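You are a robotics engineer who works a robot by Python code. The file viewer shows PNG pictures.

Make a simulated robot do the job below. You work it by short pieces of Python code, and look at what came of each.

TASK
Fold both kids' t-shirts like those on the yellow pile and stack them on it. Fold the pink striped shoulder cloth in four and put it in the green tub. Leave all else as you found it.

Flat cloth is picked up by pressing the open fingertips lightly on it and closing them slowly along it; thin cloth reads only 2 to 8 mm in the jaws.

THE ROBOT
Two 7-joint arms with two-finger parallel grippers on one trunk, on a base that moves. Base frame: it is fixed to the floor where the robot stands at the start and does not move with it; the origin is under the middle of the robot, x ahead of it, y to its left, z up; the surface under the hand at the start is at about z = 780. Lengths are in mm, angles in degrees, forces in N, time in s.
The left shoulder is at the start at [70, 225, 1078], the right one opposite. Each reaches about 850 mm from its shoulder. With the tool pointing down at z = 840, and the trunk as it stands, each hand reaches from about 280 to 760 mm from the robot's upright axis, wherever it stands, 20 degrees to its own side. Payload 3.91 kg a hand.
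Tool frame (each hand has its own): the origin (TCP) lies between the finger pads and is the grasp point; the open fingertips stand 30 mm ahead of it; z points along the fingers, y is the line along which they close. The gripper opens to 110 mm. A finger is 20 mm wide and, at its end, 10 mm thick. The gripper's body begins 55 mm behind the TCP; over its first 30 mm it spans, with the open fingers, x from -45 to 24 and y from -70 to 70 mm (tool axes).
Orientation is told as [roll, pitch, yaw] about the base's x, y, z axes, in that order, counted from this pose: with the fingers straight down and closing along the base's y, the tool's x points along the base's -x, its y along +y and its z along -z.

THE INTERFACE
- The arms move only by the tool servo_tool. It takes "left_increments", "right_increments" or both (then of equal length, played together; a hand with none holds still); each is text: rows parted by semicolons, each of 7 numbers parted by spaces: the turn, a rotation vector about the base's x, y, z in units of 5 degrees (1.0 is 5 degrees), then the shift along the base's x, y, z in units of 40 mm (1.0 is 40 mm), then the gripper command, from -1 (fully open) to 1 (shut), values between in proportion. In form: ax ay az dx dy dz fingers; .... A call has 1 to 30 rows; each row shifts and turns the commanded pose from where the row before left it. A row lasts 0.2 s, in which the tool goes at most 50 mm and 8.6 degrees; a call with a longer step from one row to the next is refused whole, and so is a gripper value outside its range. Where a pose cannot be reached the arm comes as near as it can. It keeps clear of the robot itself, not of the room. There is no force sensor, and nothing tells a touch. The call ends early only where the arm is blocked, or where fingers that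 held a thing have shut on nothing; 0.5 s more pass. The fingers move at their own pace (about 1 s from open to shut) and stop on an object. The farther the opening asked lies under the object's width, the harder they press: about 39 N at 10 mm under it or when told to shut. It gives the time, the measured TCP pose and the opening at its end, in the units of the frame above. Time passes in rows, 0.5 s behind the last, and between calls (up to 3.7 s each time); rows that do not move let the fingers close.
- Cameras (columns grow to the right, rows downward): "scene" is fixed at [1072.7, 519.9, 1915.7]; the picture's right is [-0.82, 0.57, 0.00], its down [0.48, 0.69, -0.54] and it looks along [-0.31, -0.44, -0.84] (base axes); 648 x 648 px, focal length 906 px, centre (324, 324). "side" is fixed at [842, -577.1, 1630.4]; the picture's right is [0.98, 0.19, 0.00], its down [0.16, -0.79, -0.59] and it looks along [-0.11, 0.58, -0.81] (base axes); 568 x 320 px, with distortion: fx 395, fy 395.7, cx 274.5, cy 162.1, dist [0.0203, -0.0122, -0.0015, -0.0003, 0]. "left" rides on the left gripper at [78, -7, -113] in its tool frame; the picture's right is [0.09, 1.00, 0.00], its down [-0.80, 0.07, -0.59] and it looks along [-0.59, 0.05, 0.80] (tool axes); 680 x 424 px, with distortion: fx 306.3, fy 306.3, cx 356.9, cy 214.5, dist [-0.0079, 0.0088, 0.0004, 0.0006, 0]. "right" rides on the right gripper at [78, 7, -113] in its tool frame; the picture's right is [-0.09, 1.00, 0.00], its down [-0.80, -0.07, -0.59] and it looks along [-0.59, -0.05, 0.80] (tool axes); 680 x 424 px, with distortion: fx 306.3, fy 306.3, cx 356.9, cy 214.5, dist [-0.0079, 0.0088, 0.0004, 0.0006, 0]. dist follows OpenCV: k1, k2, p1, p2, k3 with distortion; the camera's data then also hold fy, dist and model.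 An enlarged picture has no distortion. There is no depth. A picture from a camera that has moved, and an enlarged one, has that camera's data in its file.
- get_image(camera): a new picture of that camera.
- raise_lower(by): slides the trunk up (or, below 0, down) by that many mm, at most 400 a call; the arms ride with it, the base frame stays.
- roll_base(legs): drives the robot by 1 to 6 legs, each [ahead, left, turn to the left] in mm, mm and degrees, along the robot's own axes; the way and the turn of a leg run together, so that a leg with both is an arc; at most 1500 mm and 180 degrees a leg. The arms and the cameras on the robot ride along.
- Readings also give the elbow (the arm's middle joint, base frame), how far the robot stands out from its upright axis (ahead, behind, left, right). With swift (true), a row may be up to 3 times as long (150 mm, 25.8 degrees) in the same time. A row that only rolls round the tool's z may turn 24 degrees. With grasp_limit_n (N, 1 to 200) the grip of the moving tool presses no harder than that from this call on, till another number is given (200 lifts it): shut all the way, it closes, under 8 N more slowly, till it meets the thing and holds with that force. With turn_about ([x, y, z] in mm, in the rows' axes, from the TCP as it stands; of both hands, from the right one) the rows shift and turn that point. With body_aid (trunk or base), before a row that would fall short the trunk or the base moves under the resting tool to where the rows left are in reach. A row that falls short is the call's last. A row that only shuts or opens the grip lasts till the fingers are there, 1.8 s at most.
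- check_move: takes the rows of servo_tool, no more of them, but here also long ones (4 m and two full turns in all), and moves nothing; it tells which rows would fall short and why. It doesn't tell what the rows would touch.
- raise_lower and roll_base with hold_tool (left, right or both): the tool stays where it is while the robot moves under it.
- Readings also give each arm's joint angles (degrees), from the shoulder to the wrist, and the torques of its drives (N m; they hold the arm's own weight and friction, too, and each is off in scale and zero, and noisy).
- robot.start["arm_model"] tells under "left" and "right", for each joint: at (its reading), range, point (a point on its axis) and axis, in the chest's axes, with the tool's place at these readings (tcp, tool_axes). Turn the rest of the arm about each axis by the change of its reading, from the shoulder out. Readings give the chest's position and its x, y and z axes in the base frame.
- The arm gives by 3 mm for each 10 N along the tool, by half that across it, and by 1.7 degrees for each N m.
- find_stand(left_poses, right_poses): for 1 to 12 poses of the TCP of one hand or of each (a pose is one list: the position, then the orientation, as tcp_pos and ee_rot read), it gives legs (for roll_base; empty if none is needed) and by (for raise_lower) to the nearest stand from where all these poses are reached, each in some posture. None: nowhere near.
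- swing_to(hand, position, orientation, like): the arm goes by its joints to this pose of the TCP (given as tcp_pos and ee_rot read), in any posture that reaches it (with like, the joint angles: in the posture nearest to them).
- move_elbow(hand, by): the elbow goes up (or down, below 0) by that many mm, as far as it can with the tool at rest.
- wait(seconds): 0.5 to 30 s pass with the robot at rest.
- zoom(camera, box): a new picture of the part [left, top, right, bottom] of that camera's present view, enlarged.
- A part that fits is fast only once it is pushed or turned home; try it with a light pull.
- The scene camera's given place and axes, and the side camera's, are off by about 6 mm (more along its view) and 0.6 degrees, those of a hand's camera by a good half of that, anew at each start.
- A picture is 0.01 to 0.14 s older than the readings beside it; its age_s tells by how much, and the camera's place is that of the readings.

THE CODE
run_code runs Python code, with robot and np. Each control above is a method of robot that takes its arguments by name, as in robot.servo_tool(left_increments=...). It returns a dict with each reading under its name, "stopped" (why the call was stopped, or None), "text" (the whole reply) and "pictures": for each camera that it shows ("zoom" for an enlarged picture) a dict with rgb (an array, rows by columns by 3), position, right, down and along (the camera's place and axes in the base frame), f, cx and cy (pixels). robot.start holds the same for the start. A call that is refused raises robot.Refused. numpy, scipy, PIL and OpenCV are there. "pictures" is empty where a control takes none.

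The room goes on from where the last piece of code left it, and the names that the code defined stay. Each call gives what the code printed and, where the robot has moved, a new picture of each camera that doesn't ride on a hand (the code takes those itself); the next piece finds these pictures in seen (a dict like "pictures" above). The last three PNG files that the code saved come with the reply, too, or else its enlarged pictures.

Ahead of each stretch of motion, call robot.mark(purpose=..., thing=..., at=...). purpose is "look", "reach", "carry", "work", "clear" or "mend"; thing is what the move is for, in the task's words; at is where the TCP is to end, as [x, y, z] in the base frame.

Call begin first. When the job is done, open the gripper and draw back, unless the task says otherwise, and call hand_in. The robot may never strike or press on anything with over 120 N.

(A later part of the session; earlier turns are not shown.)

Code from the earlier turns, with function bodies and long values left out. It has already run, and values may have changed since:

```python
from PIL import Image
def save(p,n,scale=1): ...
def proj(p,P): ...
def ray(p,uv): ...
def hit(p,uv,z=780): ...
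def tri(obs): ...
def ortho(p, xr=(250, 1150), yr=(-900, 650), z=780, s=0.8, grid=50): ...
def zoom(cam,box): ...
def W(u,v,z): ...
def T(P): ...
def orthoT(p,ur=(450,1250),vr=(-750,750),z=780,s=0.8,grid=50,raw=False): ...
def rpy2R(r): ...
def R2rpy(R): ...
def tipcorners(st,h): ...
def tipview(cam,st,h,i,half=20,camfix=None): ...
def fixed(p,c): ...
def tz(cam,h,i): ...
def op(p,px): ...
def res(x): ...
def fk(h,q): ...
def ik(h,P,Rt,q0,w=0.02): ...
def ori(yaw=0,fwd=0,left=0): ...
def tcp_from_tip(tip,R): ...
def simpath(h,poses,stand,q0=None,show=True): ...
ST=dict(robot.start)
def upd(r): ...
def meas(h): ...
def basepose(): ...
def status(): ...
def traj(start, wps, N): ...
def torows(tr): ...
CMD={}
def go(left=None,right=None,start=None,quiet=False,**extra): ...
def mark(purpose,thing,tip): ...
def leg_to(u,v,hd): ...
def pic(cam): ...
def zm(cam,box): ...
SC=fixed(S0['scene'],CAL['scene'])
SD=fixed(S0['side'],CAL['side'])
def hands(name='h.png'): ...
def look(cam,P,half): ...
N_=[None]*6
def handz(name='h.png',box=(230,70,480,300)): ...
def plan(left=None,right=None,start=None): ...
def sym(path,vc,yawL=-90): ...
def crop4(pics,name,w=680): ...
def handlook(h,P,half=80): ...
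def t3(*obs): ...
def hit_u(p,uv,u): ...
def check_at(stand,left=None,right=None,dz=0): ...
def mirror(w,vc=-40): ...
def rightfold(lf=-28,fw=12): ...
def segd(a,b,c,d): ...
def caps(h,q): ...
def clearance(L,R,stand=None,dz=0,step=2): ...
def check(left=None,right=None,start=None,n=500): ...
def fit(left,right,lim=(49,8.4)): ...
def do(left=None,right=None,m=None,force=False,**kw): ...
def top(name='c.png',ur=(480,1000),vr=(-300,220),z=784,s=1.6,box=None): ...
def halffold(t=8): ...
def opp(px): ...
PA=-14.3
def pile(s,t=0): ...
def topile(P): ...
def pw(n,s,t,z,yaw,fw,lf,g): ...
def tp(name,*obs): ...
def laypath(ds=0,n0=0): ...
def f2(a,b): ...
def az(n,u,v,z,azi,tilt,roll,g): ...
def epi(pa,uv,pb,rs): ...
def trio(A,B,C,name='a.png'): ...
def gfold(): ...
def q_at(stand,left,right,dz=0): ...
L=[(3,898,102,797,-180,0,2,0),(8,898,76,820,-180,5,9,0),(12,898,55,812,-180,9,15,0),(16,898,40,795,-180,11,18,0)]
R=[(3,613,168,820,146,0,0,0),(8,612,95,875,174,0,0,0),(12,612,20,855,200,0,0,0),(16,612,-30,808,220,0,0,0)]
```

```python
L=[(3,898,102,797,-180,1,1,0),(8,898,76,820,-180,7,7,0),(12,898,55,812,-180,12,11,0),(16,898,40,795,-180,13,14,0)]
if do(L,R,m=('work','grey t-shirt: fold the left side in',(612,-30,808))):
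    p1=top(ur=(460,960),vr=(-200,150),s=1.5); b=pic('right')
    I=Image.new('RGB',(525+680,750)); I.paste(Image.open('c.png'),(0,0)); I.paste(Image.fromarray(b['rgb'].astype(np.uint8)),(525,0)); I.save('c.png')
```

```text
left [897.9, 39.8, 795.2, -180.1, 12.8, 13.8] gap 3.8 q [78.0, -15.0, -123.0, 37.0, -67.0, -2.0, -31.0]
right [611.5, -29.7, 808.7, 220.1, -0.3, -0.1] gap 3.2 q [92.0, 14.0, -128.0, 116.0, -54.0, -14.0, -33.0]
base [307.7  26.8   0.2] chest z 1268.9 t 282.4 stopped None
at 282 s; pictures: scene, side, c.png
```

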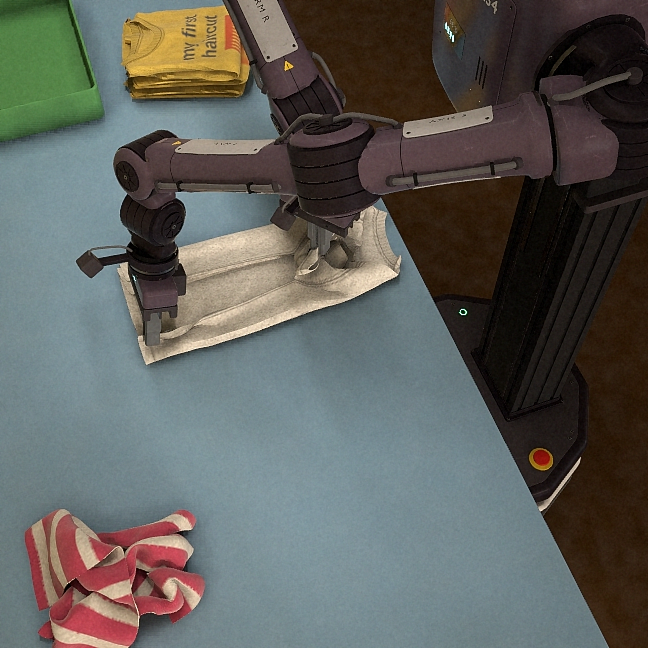

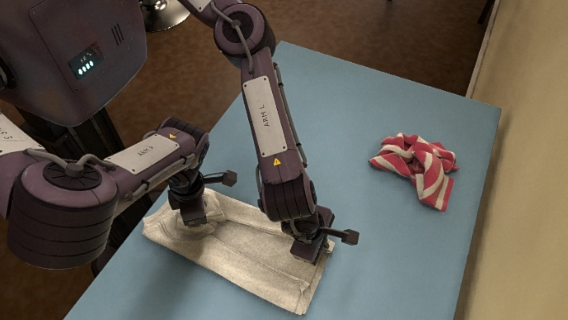

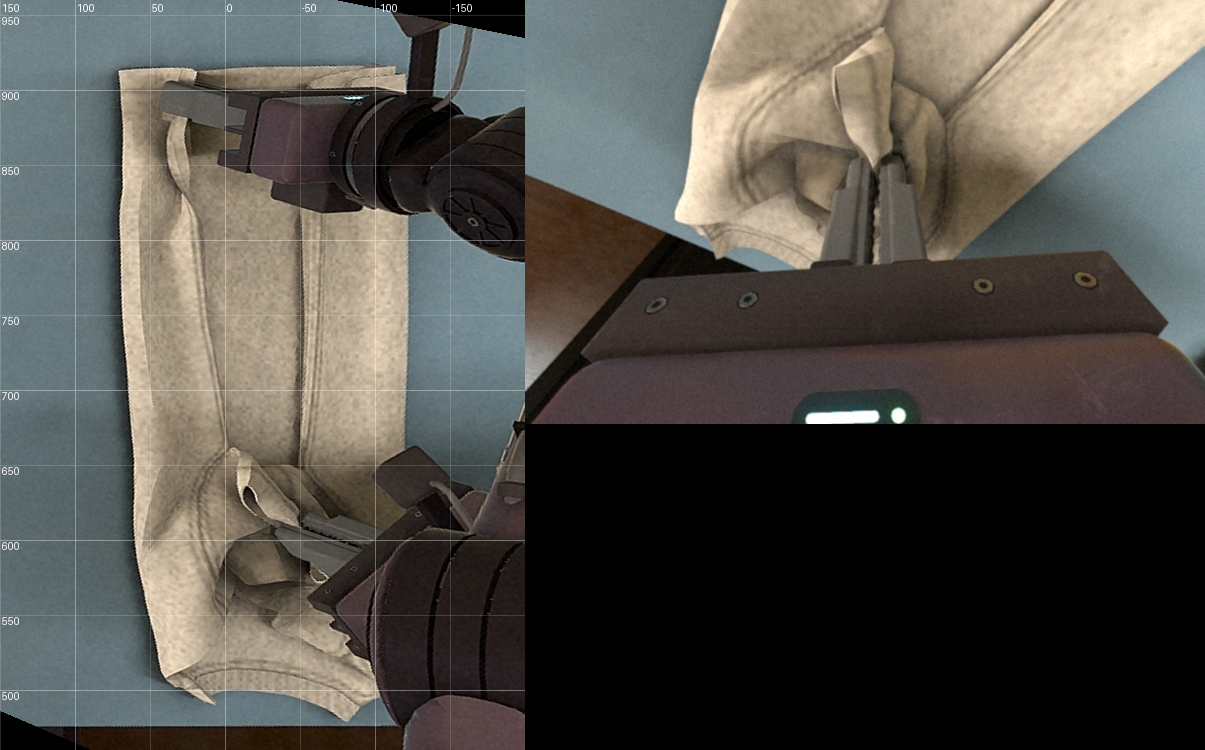

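```python
L=[(2,898,34,792,-180,12,12,0),(4,898,23,794,-180,10,7,24),(7,898,-10,793,-180,8,1,28),(11,890,10,880,-170,4,0,32)]
R=[(2,604,-24,803,220,0,2,0),(4,612,-33,802,220,0,2,24),(7,632,-58,802,220,0,2,28),(11,650,-100,885,200,0,0,32)]
if do(L,R,m=('clear','grey t-shirt',(650,-100,885))):
    p1=top(ur=(460,960),vr=(-200,150),s=1.5); b=pic('right'); a=pic('left')
    I=Image.new('RGB',(525+680,850)); I.paste(Image.open('c.png'),(0,0)); I.paste(Image.fromarray(b['rgb'].astype(np.uint8)),(525,0)); I.paste(Image.fromarray(a['rgb'].astype(np.uint8)),(525,425)); I.save('c.png')
```

```text
left [889.6, 9.9, 880.6, -169.9, 4.1, 0.0] gap 32.2 q [85.0, -4.0, -104.0, 48.0, -74.0, 2.0, -27.0]
right [650.0, -100.0, 885.5, 199.7, -0.3, 0.1] gap 32.2 q [102.0, 35.0, -123.0, 125.0, -63.0, -6.0, -23.0]
base [307.7  26.8   0.2] chest z 1270.5 t 285.2 stopped None
at 285 s; pictures: scene, side, c.png
```

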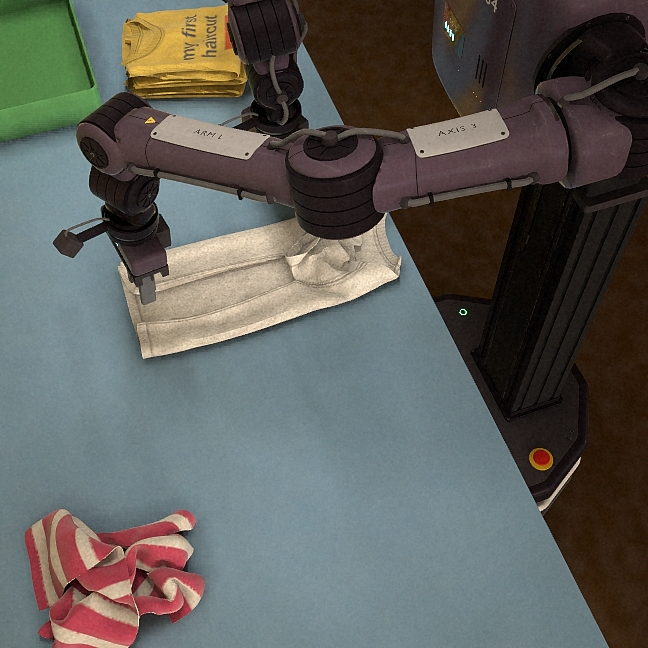

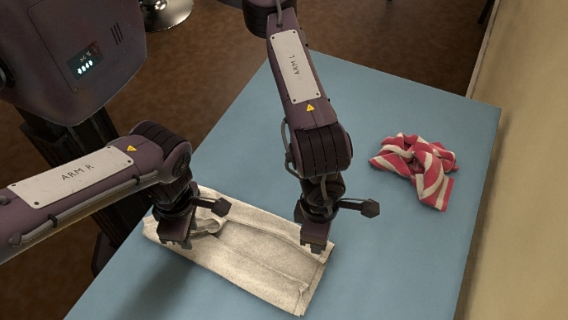

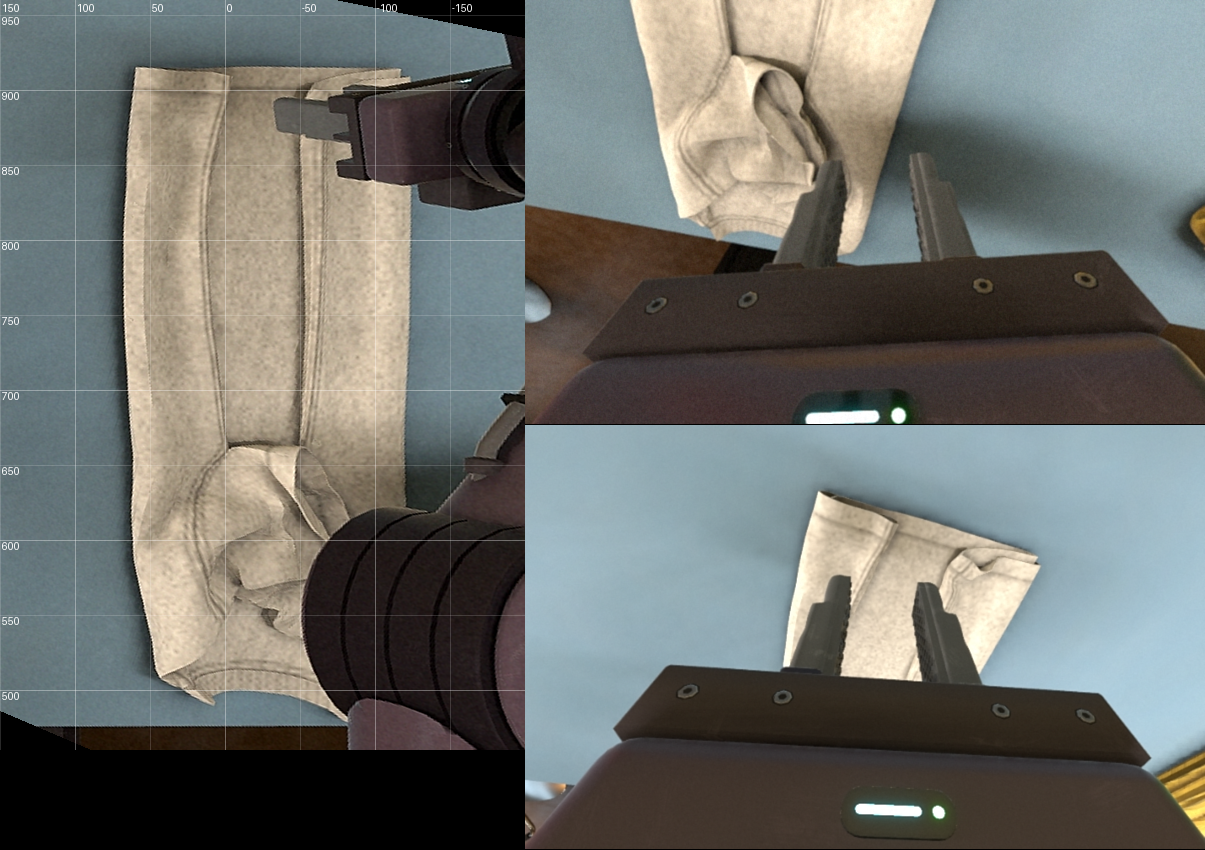

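```python
mark('reach','grey t-shirt: hem',(897,38,780))
upd(robot.raise_lower(by=-120,hold_tool='both')); upd(robot.roll_base(legs=[leg_to(250,-28,0)])); CMD.clear()
L=[(10,880,50,860,-110,0,-3,36),(15,897,40,803,-90,0,-3,36)]
R=[(10,830,-140,870,115,0,3,36),(15,896,-96,803,90,0,3,36)]
if do(L,R): a,b=handz(box=(180,30,540,260))
```

```text
left [897.5, 39.2, 803.1, -90.1, 0.1, -2.8] gap 35.0 q [94.0, -5.0, -128.0, 34.0, -67.0, 35.0, 45.0]
right [895.1, -97.0, 803.1, 90.1, 0.1, 2.9] gap 35.0 q [92.0, -3.0, -120.0, 34.0, -72.0, 28.0, 40.0]
base [252.2 -27.5   0.2] chest z 1150.8 t 294.8 stopped None
at 295 s; pictures: scene, side, h.png
```

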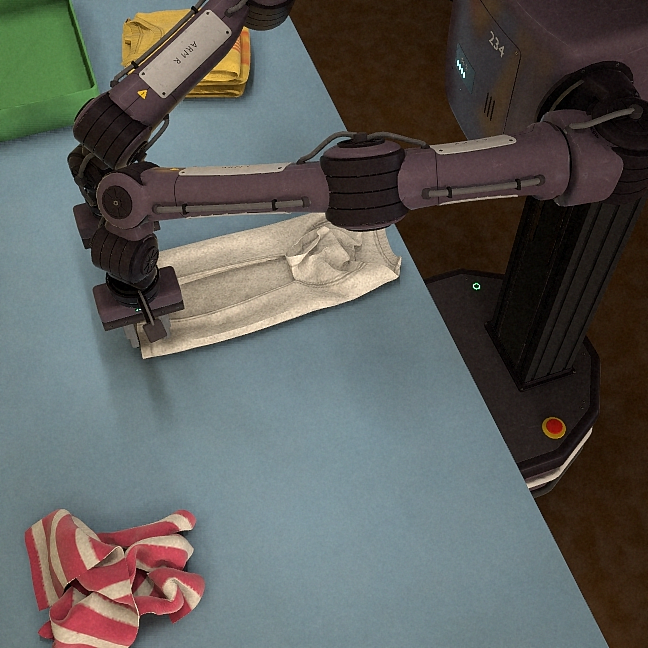

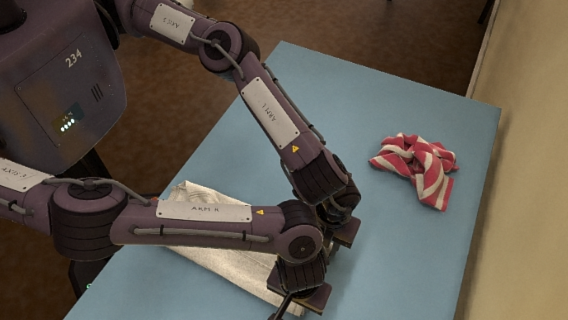

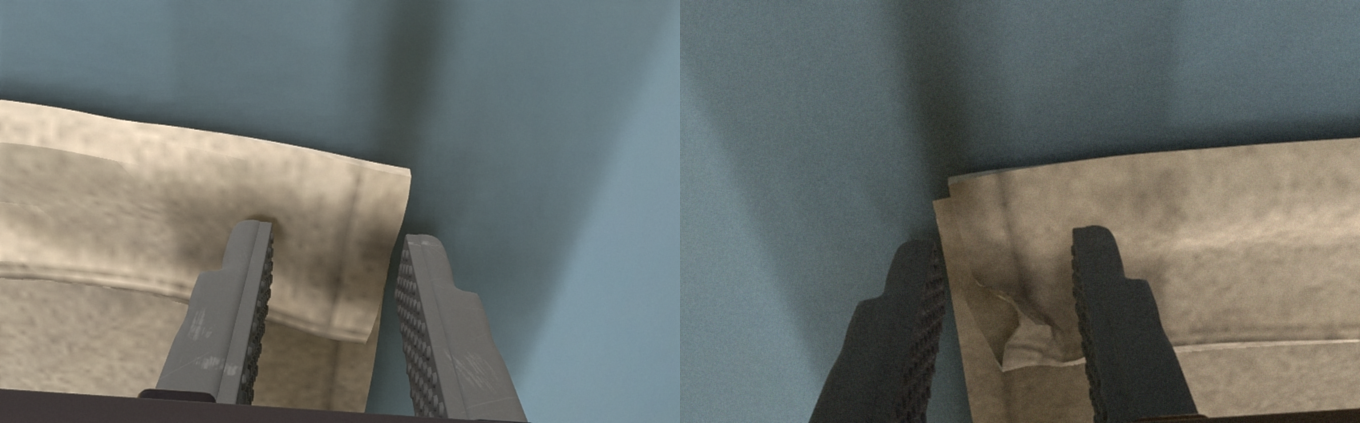

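```python
L=[(2,893,40,792,-90,-1,-3,36),(4,892,40,779.5,-90,-1,-3,36),(5,*N_,36),(10,892,40,779.5,-90,-3,-3,0),(11,*N_,0)]
R=[(2,892,-96,792,90,-1,3,36),(4,891,-96,779.5,90,-1,3,36),(5,*N_,36),(10,891,-96,779.5,90,-3,3,0),(11,*N_,0)]
if do(L,R) and min(ST['left_finger_gap'],ST['right_finger_gap'])>2.5:
    # material under the near fingers (874) has moved to 892, so the collar end slid about 16 mm
    L=[(3,880,40,822,-90,2,-3,0),(7,805,40,890,-90,8,-3,0),(11,712,39,908,-90,12,-3,0),(15,618,38,868,-90,12,-3,0),(19,562,37,806,-90,10,-3,0)]
    R=[(3,879,-96,822,90,2,3,0),(7,804,-96,890,90,8,3,0),(11,710,-96,908,90,12,3,0),(15,614,-96,868,90,12,3,0),(19,557,-96,806,90,10,3,0)]
    if do(L,R,m=('work','grey t-shirt: fold in half',(562,37,806))): a,b=hands()
```

```text
left [891.7, 39.9, 785.4, -89.9, -2.9, -3.0] gap 3.8 q [95.0, -8.0, -143.0, 35.0, -55.0, 49.0, 56.0]
right [889.7, -97.0, 784.1, 89.9, -2.7, 3.0] gap 4.3 q [89.0, -9.0, -131.0, 24.0, -70.0, 41.0, 40.0]
base [252.2 -27.5   0.2] chest z 1150.6 t 297.8 stopped None
left [563.5, 36.8, 806.4, -90.0, 10.2, -2.8] gap 3.7 q [106.0, 22.0, -117.0, 135.0, -66.0, -14.0, 109.0]
right [556.9, -96.1, 806.5, 89.9, 10.0, 2.9] gap 4.3 q [105.0, 23.0, -117.0, 137.0, -66.0, -15.0, 110.0]
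base [252.2 -27.5   0.2] chest z 1150.5 t 302.8 stopped None
at 303 s; pictures: scene, side, h.png
```

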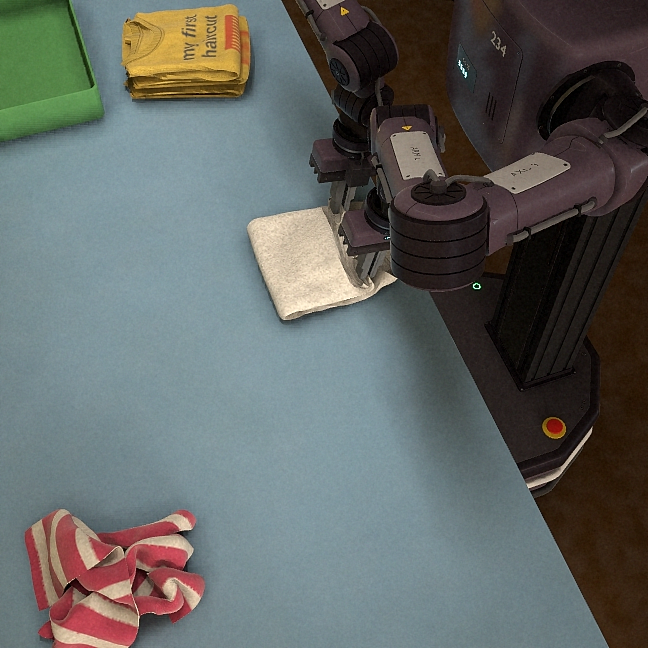

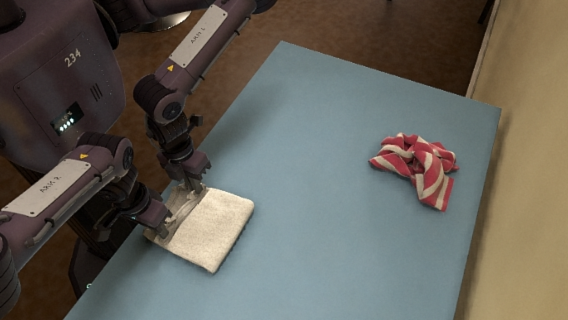

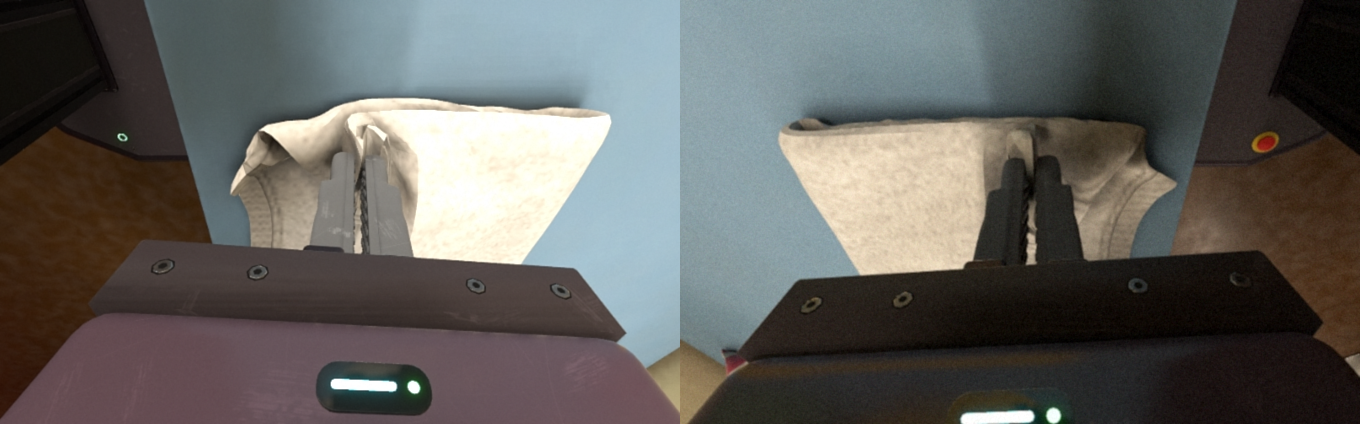

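```python
L=[(2,552,37,803,-90,10,-3,0),(4,542,37,803,-90,6,-3,24),(8,505,37,802,-90,-3,-3,28),(11,525,37,835,-90,0,-3,46)]
R=[(2,545,-96,803,90,10,3,0),(4,535,-96,803,90,6,3,24),(8,498,-96,802,90,-3,3,28),(11,520,-96,835,90,0,3,46)]
if do(L,R,m=('clear','grey t-shirt',(525,37,835))):
    a,b=handz(box=(130,30,590,300)); z2=zm('side',[120,170,280,280]); save(z2,'b.png',1.4)
```

```text
left [525.6, 36.7, 834.9, -90.2, 0.1, -2.7] gap 46.2 q [108.0, 25.0, -111.0, 138.0, -67.0, 1.0, 109.0]
right [519.1, -95.7, 835.3, 90.2, -0.4, 2.9] gap 46.2 q [107.0, 27.0, -110.0, 139.0, -68.0, 0.0, 110.0]
base [252.2 -27.5   0.2] chest z 1149.6 t 306.2 stopped None
at 306 s; pictures: scene, side, h.png, b.png
```

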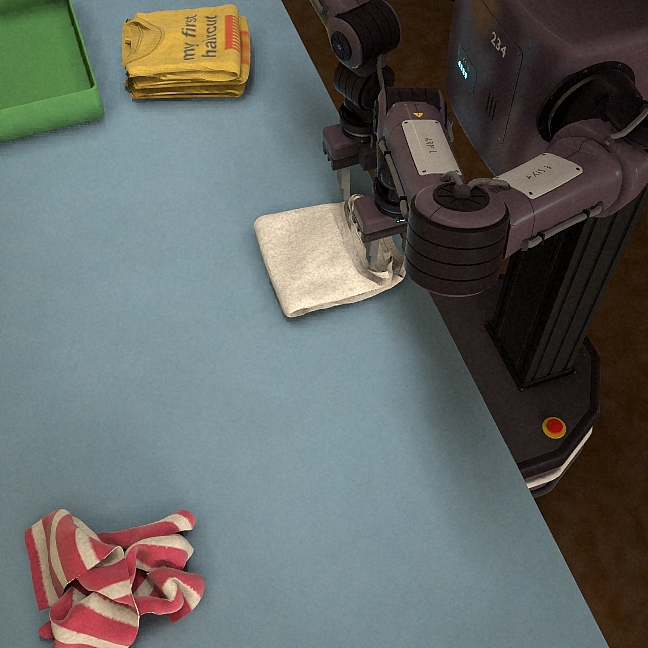

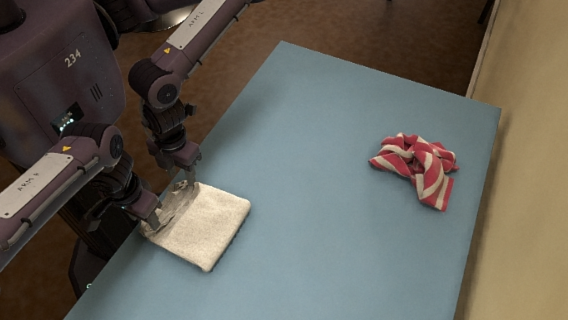

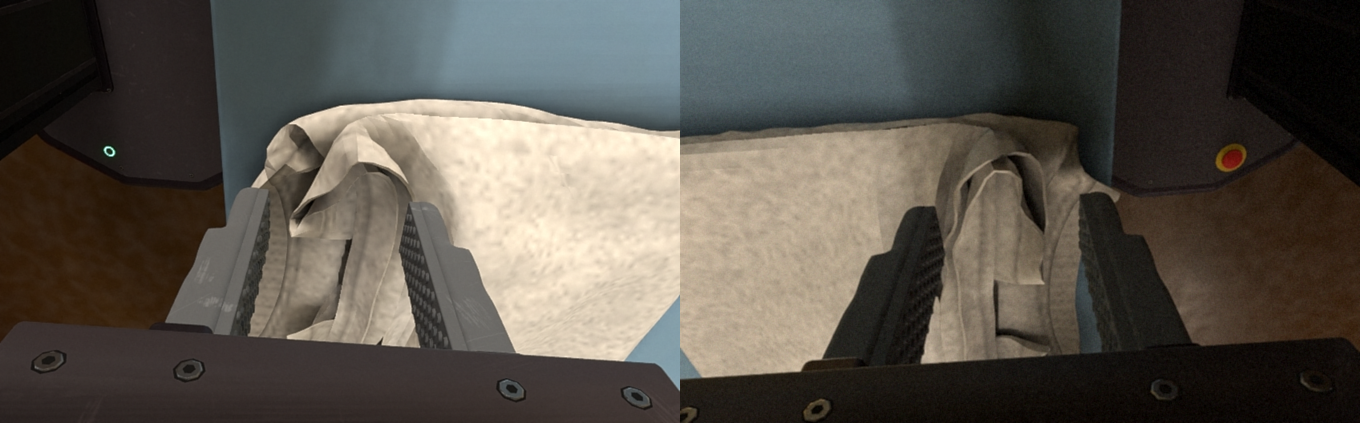

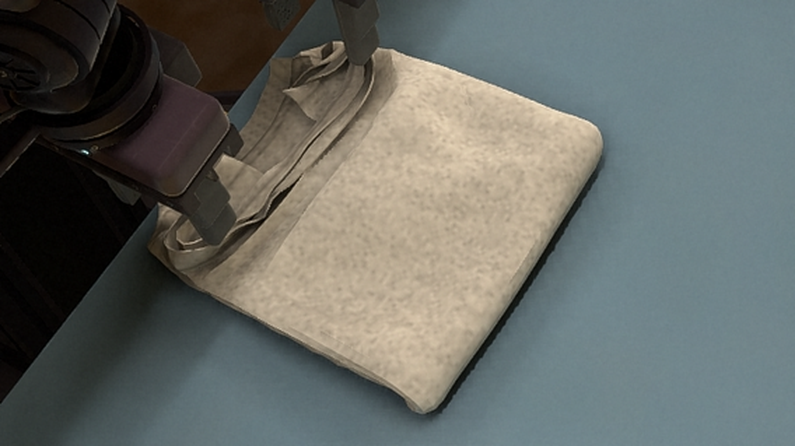

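```python
L=[(4,566,26,828,-90,0,-5,10),(6,567,26,800,-90,0,-5,10),(12,508,26,797,-90,-2,-5,10),(16,522,36,835,-90,0,-3,46)]
R=[(4,562,-86,828,90,0,5,10),(6,563,-86,800,90,0,5,10),(12,503,-86,797,90,-2,5,10),(16,516,-95,835,90,0,3,46)]
if do(L,R,m=('mend','grey t-shirt: smooth the hem',(508,26,797))):
    a,b=handz(box=(130,30,590,300)); z2=zm('side',[115,170,275,280]); save(z2,'b.png',1.4)
```

```text
left [522.3, 35.3, 834.4, -90.1, -0.1, -3.1] gap 45.6 q [108.0, 25.0, -111.0, 138.0, -67.0, 0.0, 110.0]
right [515.5, -95.5, 835.9, 90.0, -0.2, 3.2] gap 45.9 q [107.0, 28.0, -110.0, 140.0, -68.0, -1.0, 110.0]
base [252.2 -27.5   0.2] chest z 1151.3 t 309.8 stopped None
at 310 s; pictures: scene, side, h.png, b.png
```

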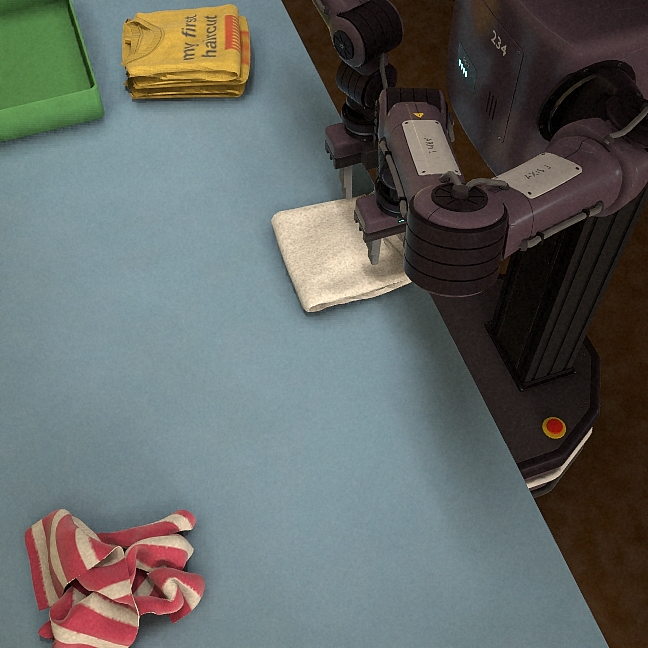

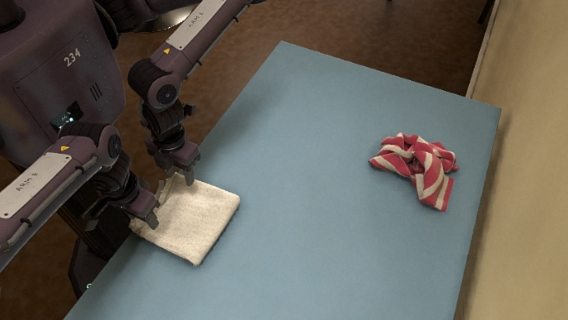

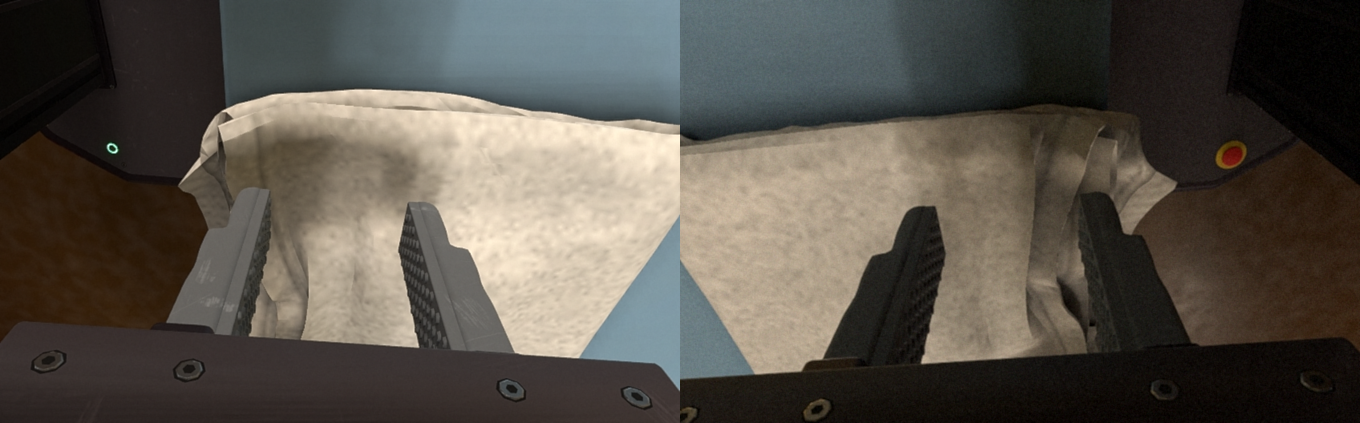

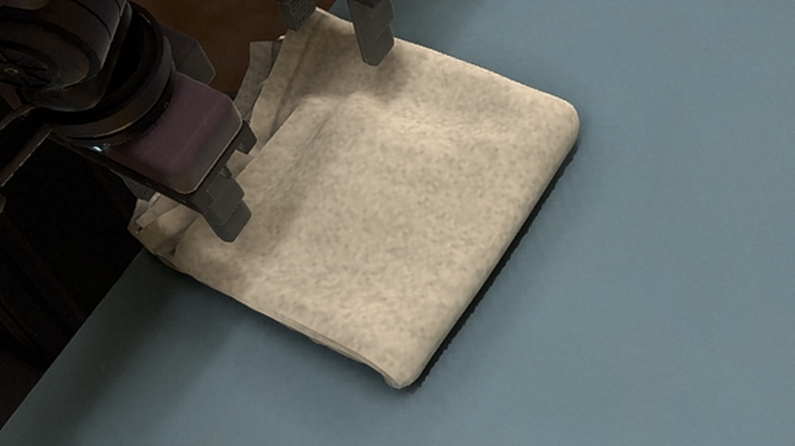

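```python
print([T(hit(a,uv,780.5)).round().tolist() for uv in ((221,20),(224,100))],[T(hit(b,(uv[0]-680,uv[1]),780.5)).round().tolist() for uv in ((1112,20),(1108,100))])
print('hem',T(hit(a,(220,130),788)).round(),T(hit(b,(1102-680,128),792)).round(),'tips',T(hit(a,(180,185),780)).round(),T(hit(b,(1177-680,186),780)).round(),'sh',T(hit(a,(222,110),785)).round(),T(hit(b,(1135-680,115),784)).round())
def upper(n,u,v,z,yaw,th,lf,g):
    # waypoint given by the UPPER (far) pad's tip
    return (n,u-g/2*np.cos(np.radians(th)),v,z-g/2*np.sin(np.radians(th)),yaw,th,lf,g)
def scoop(th=80):
    P=[(14,420,830,80),(17,505,818,80),(19,512,789,58),(22,468,789,58),(24,468,787,0)]
    L=[upper(n,u,34,z,-90,th,-4,g) for n,u,z,g in P]+[(27,490,34,880,-90,50,-4,0),(30,520,34,1050,-90,10,-4,0)]
    R=[upper(n,u,-92,z,90,th,4,g) for n,u,z,g in P]+[(27,490,-92,880,90,50,4,0),(30,520,-92,1050,90,10,4,0)]
    return L,R
for s in (-30,-80,-130):
    for dz in (0,-150):
        L,R=scoop(); L=[(7,s+400,34,900+dz/2,-90,30,-4,60)]+L; R=[(7,s+400,-92,900+dz/2,90,30,4,60)]+R
        print(s,dz,q_at((s,-28,0),L,R,dz))
```

```text
[[475.0, 83.0, 780.0], [474.0, 54.0, 780.0]] [[474.0, -145.0, 780.0], [474.0, -117.0, 780.0]]
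hem [473.  45. 788.] [ 478. -110.  792.] tips [451.  13. 780.] [441. -76. 780.] sh [474.  52. 785.] [ 464. -111.  784.]
-30 0 left hand would fall short: row 10, 11, 12, 13, 14, 15, 16, 17, 18, 19, 20, 21, 22, 23, 24, 25 (row 10: the ar | right hand would fall short: row 10, 11, 12, 13, 14, 15, 16, 17, 18, 19, 20, 21, 22, 23, 24, 25, 26 (row 10: t
-30 -150 left hand would fall short: row 11, 12, 13, 14, 15, 16, 17, 18, 19, 20, 21, 22, 23, 24 (row 11: the arm would  | right hand would fall short: row 10, 11, 12, 13, 14, 15, 16, 17, 18, 19, 20, 21, 22, 23, 24 (row 10: joint 4, 
-80 0 left hand would fall short: row 10, 11, 12, 13, 14, 15, 16, 17, 18, 19, 20 (row 10: the arm would meet the rob | right hand would fall short: row 10, 11, 12, 13, 14, 15, 16, 17, 18, 19, 20 (row 10: the arm would meet the ot
-80 -150 left hand would fall short: row 11, 12, 13, 14, 15, 30 (row 11: the arm would meet the robot's body; short by  | right hand would fall short: row 11, 12, 13, 14, 15, 30 (row 11: the arm would meet the other arm; short by 13
-130 0 left hand would fall short: row 12, 13, 14, 15, 16, 17, 18, 19, 20, 21, 22, 23, 24 (row 12: joint 3, 5 at its  | right hand would fall short: row 10, 11, 12, 13, 14, 15, 16, 17, 18, 19, 20, 21, 22, 23, 24, 25 (row 10: the a
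-130 -150 left hand would fall short: row 11, 12, 13, 14, 30 (row 11: the arm would meet the other arm; short by 16.0 mm | right hand would fall short: row 11, 12, 13, 14, 30 (row 11: the arm would meet the robot's body; short by 6.0
at 310 s; pictures: scene, side
```

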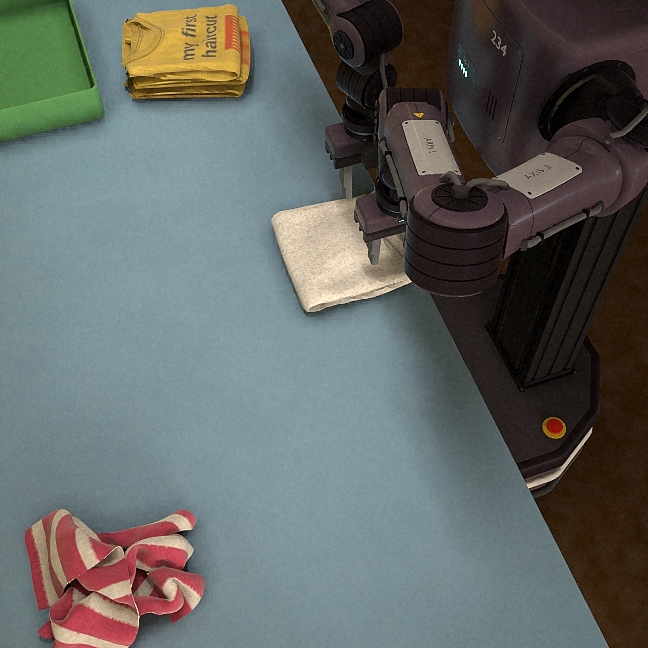

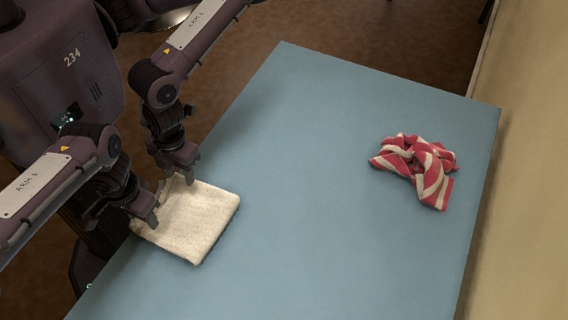

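```python
def scoop(th,lf,s):
    P=[(14,440,822,84),(17,505,818,84),(19,512,789,60),(22,470,789,60),(24,469,787,0)]
    L=[upper(n,u,34,z,-90-lf*0.8,th,-lf,g) for n,u,z,g in P]+[(27,480,34,880,-90-lf/2,55,-lf,0),(30,490,34,1050,-90,20,-6,0)]
    R=[upper(n,u,-92,z,90+lf*0.8,th,lf,g) for n,u,z,g in P]+[(27,480,-92,880,90+lf/2,55,lf,0),(30,490,-92,1050,90,20,6,0)]
    return [(7,s+450,44,800,-90,35,-8,60)]+L,[(7,s+450,-102,800,90,35,8,60)]+R
for s,dz,th,lf in ((-130,-150,75,12),(-100,-150,70,12),(-60,-150,70,14),(-100,-80,70,12),(-150,-200,78,10)):
    print(s,dz,th,lf,q_at((s,-28,0),*scoop(th,lf,s),dz))
print('chair base',T(hit(SD,(150,12),0)).round(),'floor seen by scene',T(hit(SC,(647,300),0)).round(),T(hit(SC,(647,100),0)).round())
a,b=hands()
```

```text
-130 -150 75 12 ok
-100 -150 70 12 ok
-60 -150 70 14 ok
-100 -80 70 12 left hand would fall short: row 15, 16, 17 (row 15: joint 3 at its end (1 is at the shoulder); short by 7.0 mm | right hand would fall short: row 15, 16, 17, 18, 19, 20, 21, 22, 23 (row 15: joint 3 at its end (1 is at the s
-150 -200 78 10 left hand would fall short: row 30 (row 30: the arm would meet the other arm; short by 12.0 mm and 3.0 degrees | right hand would fall short: row 30 (row 30: the arm would meet the other arm; short by 12.0 mm and 3.0 degree
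chair base [-933. 1490.    0.] floor seen by scene [-335. -189.    0.] [-712. -833.    0.]
at 310 s; pictures: scene, side, h.png
```

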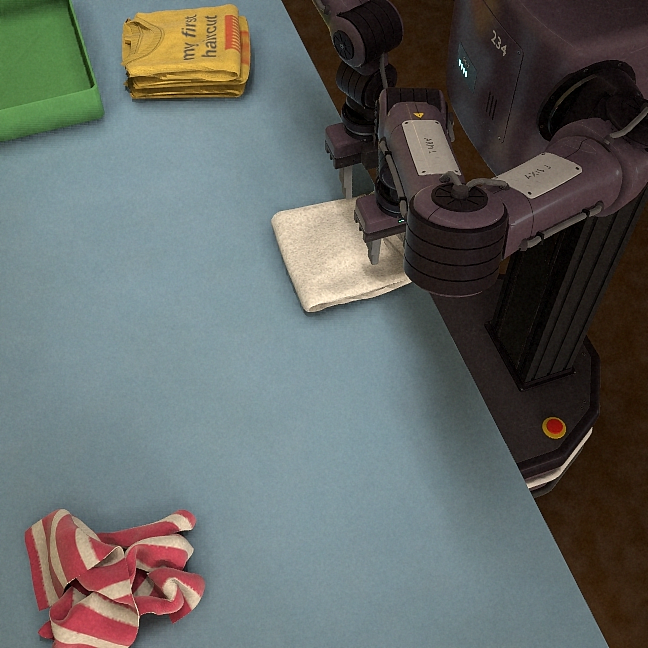

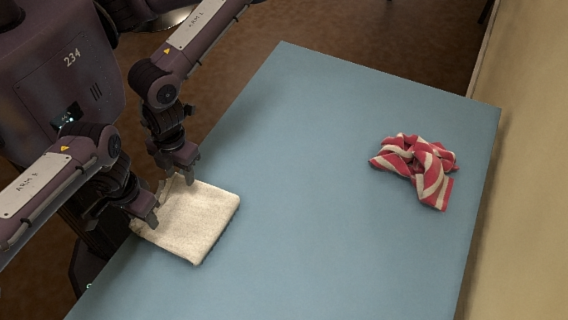

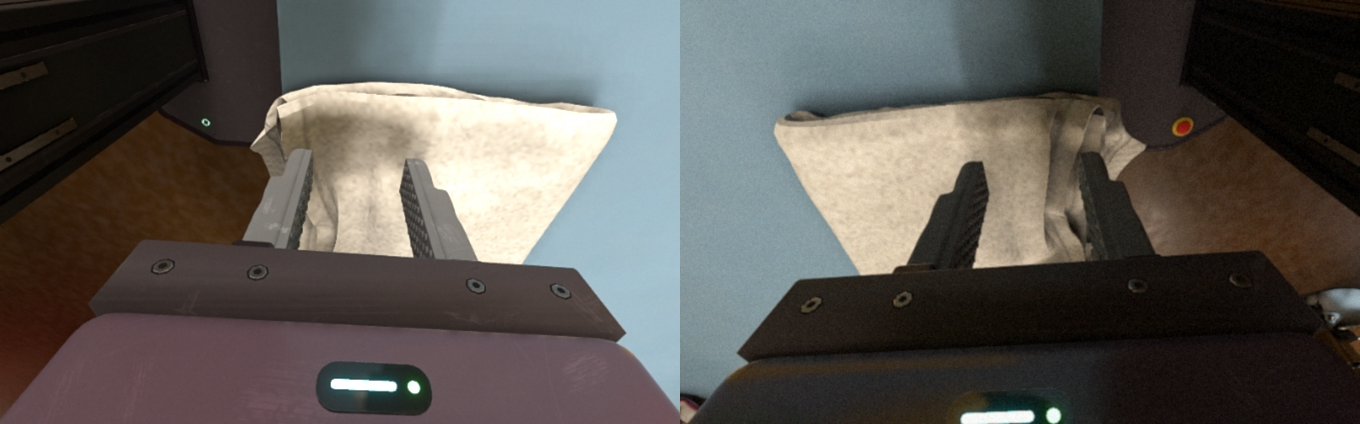

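```python
mark('reach','folded grey t-shirt',(468,34,787))
upd(robot.roll_base(legs=[leg_to(-70,-28,0)])); upd(robot.raise_lower(by=-150)); CMD.clear()
def sc(P,th=70,lf=14):
    return [upper(n,u,34,z,-90-lf*0.8,th,-lf,g) for n,u,z,g in P],[upper(n,u,-92,z,90+lf*0.8,th,lf,g) for n,u,z,g in P]
L,R=sc([(14,440,818,84),(17,470,818,84)])
L=[(7,330,44,740,-95,35,-8,66)]+L; R=[(7,330,-102,740,95,35,8,66)]+R
if do(L,R): a,b=hands()
```

```text
left [457.0, 34.3, 778.2, -101.2, 70.0, -14.2] gap 84.6 q [126.0, 4.0, -144.0, 128.0, -46.0, -67.0, 107.0]
right [456.5, -91.7, 777.9, 101.0, 70.0, 13.8] gap 83.8 q [126.0, 4.0, -144.0, 129.0, -48.0, -67.0, 109.0]
base [-72.6 -24.5   0.2] chest z 1001.7 t 319.0 stopped None
at 319 s; pictures: scene, side, h.png
```

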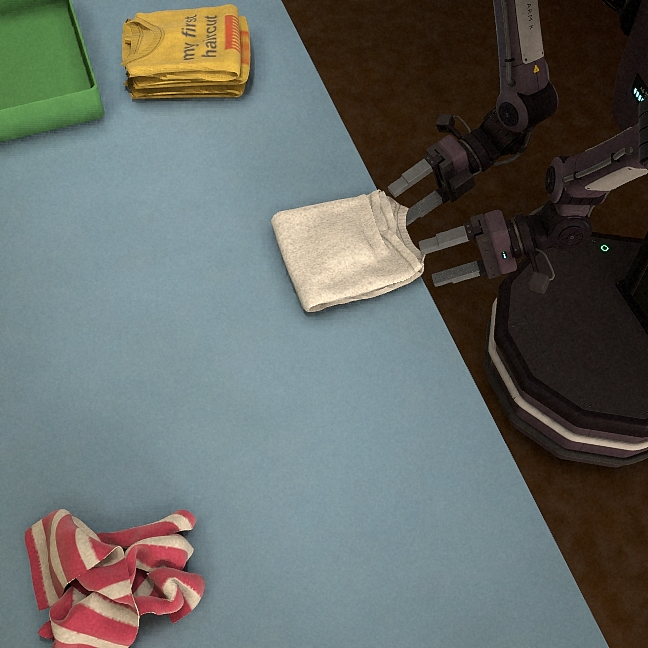

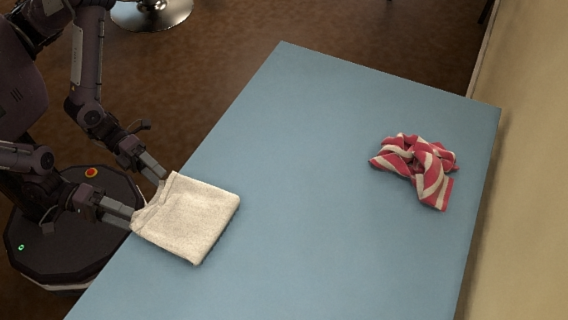

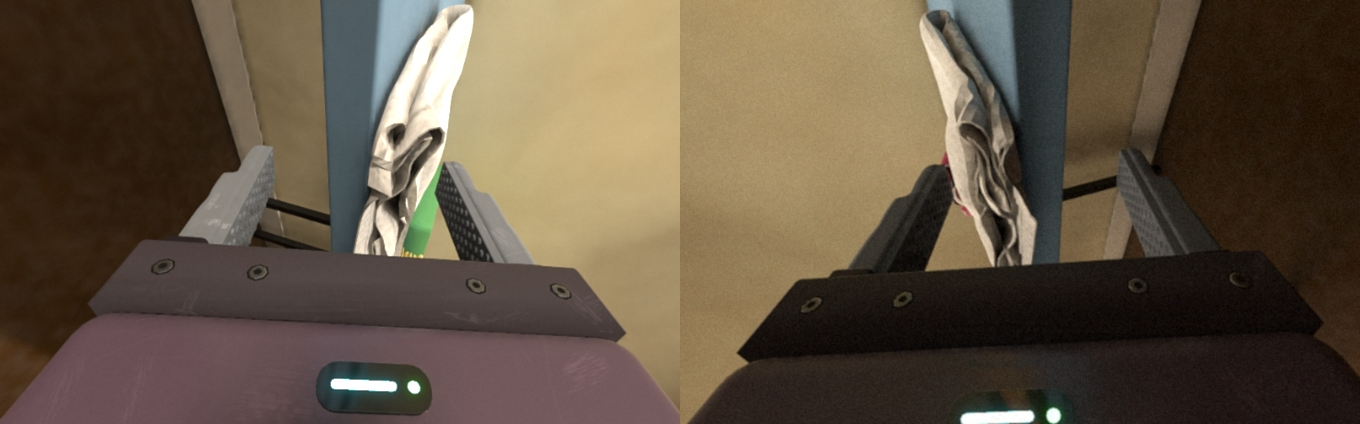

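```python
L,R=sc([(3,508,821,86),(7,512,788,60),(8,512,788,60),(14,468,787,60)])
if do(L,R): a,b=hands()
```

```text
left [458.2, 33.7, 758.7, -101.3, 70.2, -14.2] gap 60.2 q [117.0, 21.0, -146.0, 128.0, -6.0, -73.0, 55.0]
right [458.7, -91.8, 759.3, 101.2, 70.4, 13.9] gap 60.3 q [117.0, 21.0, -147.0, 128.0, -6.0, -73.0, 55.0]
base [-72.6 -24.5   0.2] chest z 1000.6 t 322.2 stopped None
at 323 s; pictures: scene, side, h.png
```

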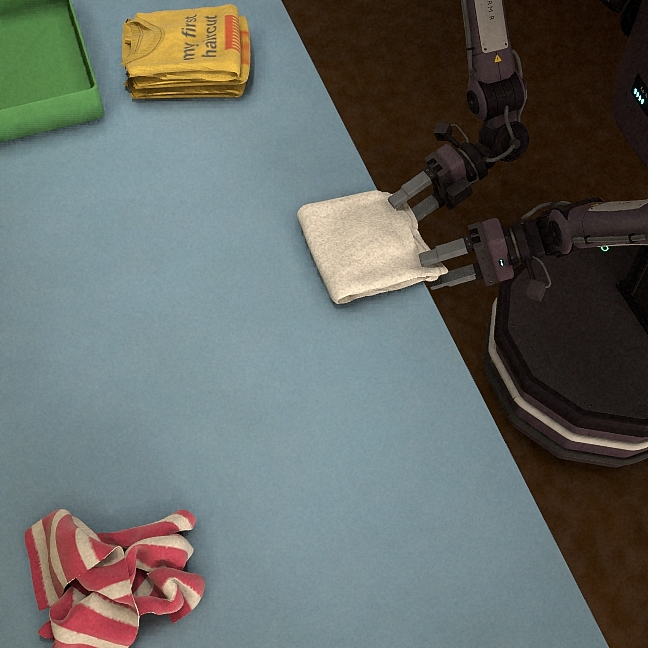

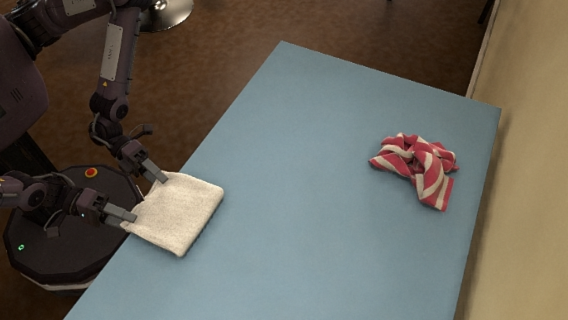

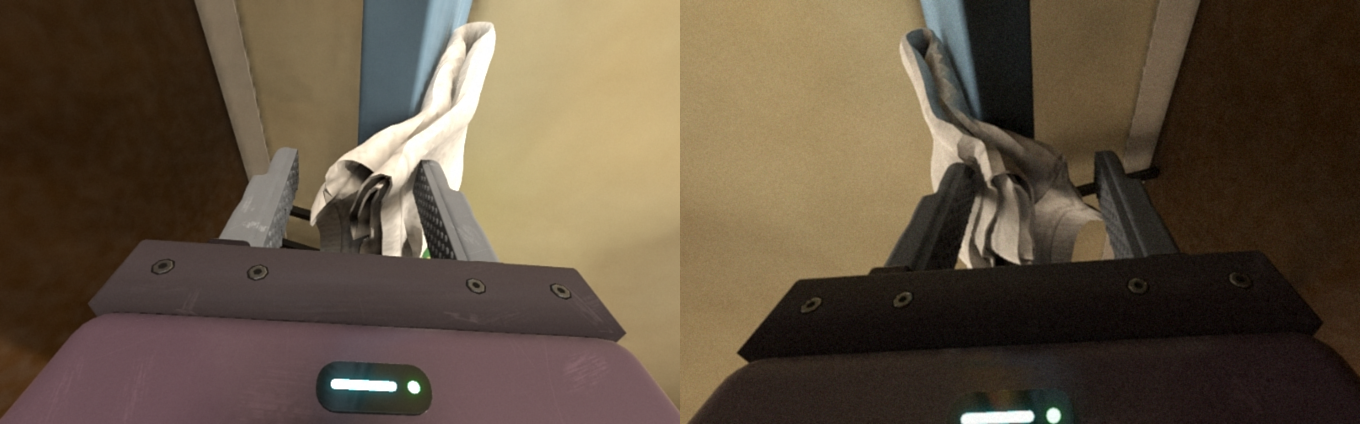

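```python
L,R=sc([(7,467,787,4),(8,467,787,0),(10,467,787,0)])
if do(L,R) and min(ST['left_finger_gap'],ST['right_finger_gap'])>2:
    L=[(4,472,34,830,-100,66,-13,0),(10,505,34,940,-96,45,-10,0),(17,520,34,1075,-90,15,-7,0)]
    R=[(4,472,-92,830,100,66,13,0),(10,505,-92,940,96,45,10,0),(17,520,-92,1075,90,15,7,0)]
    if do(L,R,m=('carry','folded grey t-shirt',(520,34,1075))): a,b=hands()
```

```text
left [465.1, 34.3, 785.7, -101.7, 69.5, -14.2] gap 8.2 q [117.0, 29.0, -139.0, 129.0, -13.0, -69.0, 52.0]
right [466.3, -91.5, 786.4, 101.4, 70.0, 14.3] gap 8.5 q [118.0, 28.0, -141.0, 129.0, -12.0, -69.0, 54.0]
base [-72.6 -24.5   0.2] chest z 1001.1 t 324.8 stopped None
left [520.7, 33.3, 1074.7, -90.2, 14.9, -7.2] gap 7.0 q [152.0, -1.0, -142.0, 61.0, -58.0, 68.0, 63.0]
right [521.4, -91.4, 1075.2, 90.1, 15.4, 7.0] gap 7.8 q [146.0, 0.0, -132.0, 52.0, -80.0, 60.0, 46.0]
base [-72.6 -24.5   0.2] chest z 1000.9 t 329.6 stopped None
at 330 s; pictures: scene, side, h.png
```

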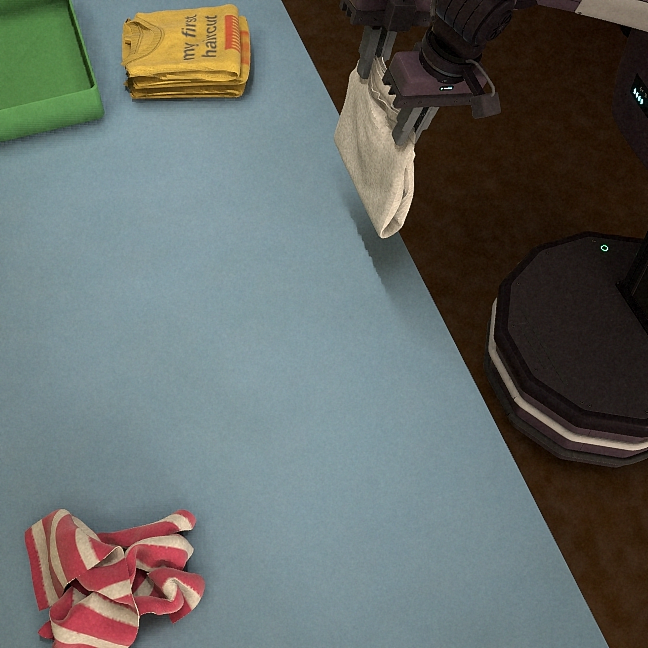

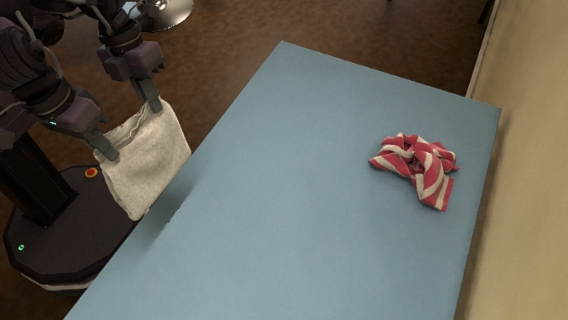

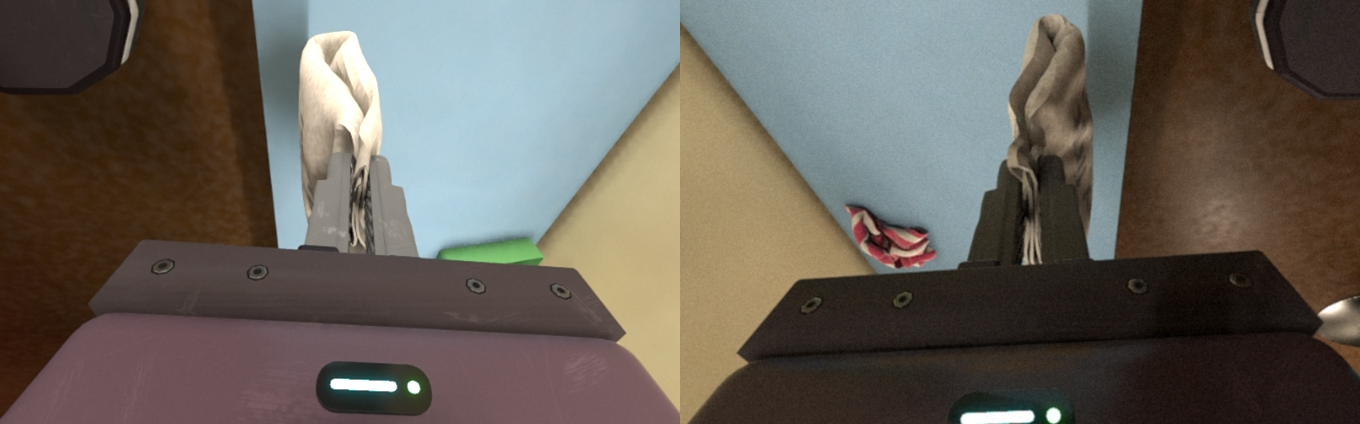

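```python
t3((SC,(388,237)),(a,(330,33)),(SD,(191,153))); t3((b,(1055-680,15)),(SD,(135,219)))
mark('carry','folded grey t-shirt: onto the yellow pile',(*pile(180,60),862))
upd(robot.raise_lower(by=170,hold_tool='both'))
s=pile(-590,1); upd(robot.roll_base(legs=[leg_to(s[0],s[1],PA)]))
upd(robot.roll_base(legs=[[300,0,0]],hold_tool='both')); CMD.clear(); status()
print(topile(meas('left')),topile(meas('right')))
a,b=hands(); zz=zm('scene',[90,0,330,240]); save(zz,'a.png')
```

```text
[541.3  61.1 913.6] [0.7, 8.3, 8.4]
[ 541.5 -127.4  915.5] [2.3, 2.3]
left [600.8, -444.4, 1074.8, -104.7, 12.6, -10.6] gap 7.0 q [159.0, 37.0, -103.0, 143.0, -57.0, 39.0, 116.0]
right [569.6, -566.1, 1074.7, 75.3, 16.3, 2.8] gap 7.7 q [146.0, 39.0, -90.0, 143.0, -70.0, 37.0, 114.0]
base [ 303.7 -427.4  -14.2] chest z 1169.0 t 342.5 stopped None
[ 5.48971569 58.74711486] [  5.252469   -66.86476056]
at 343 s; pictures: scene, side, h.png, a.png
```

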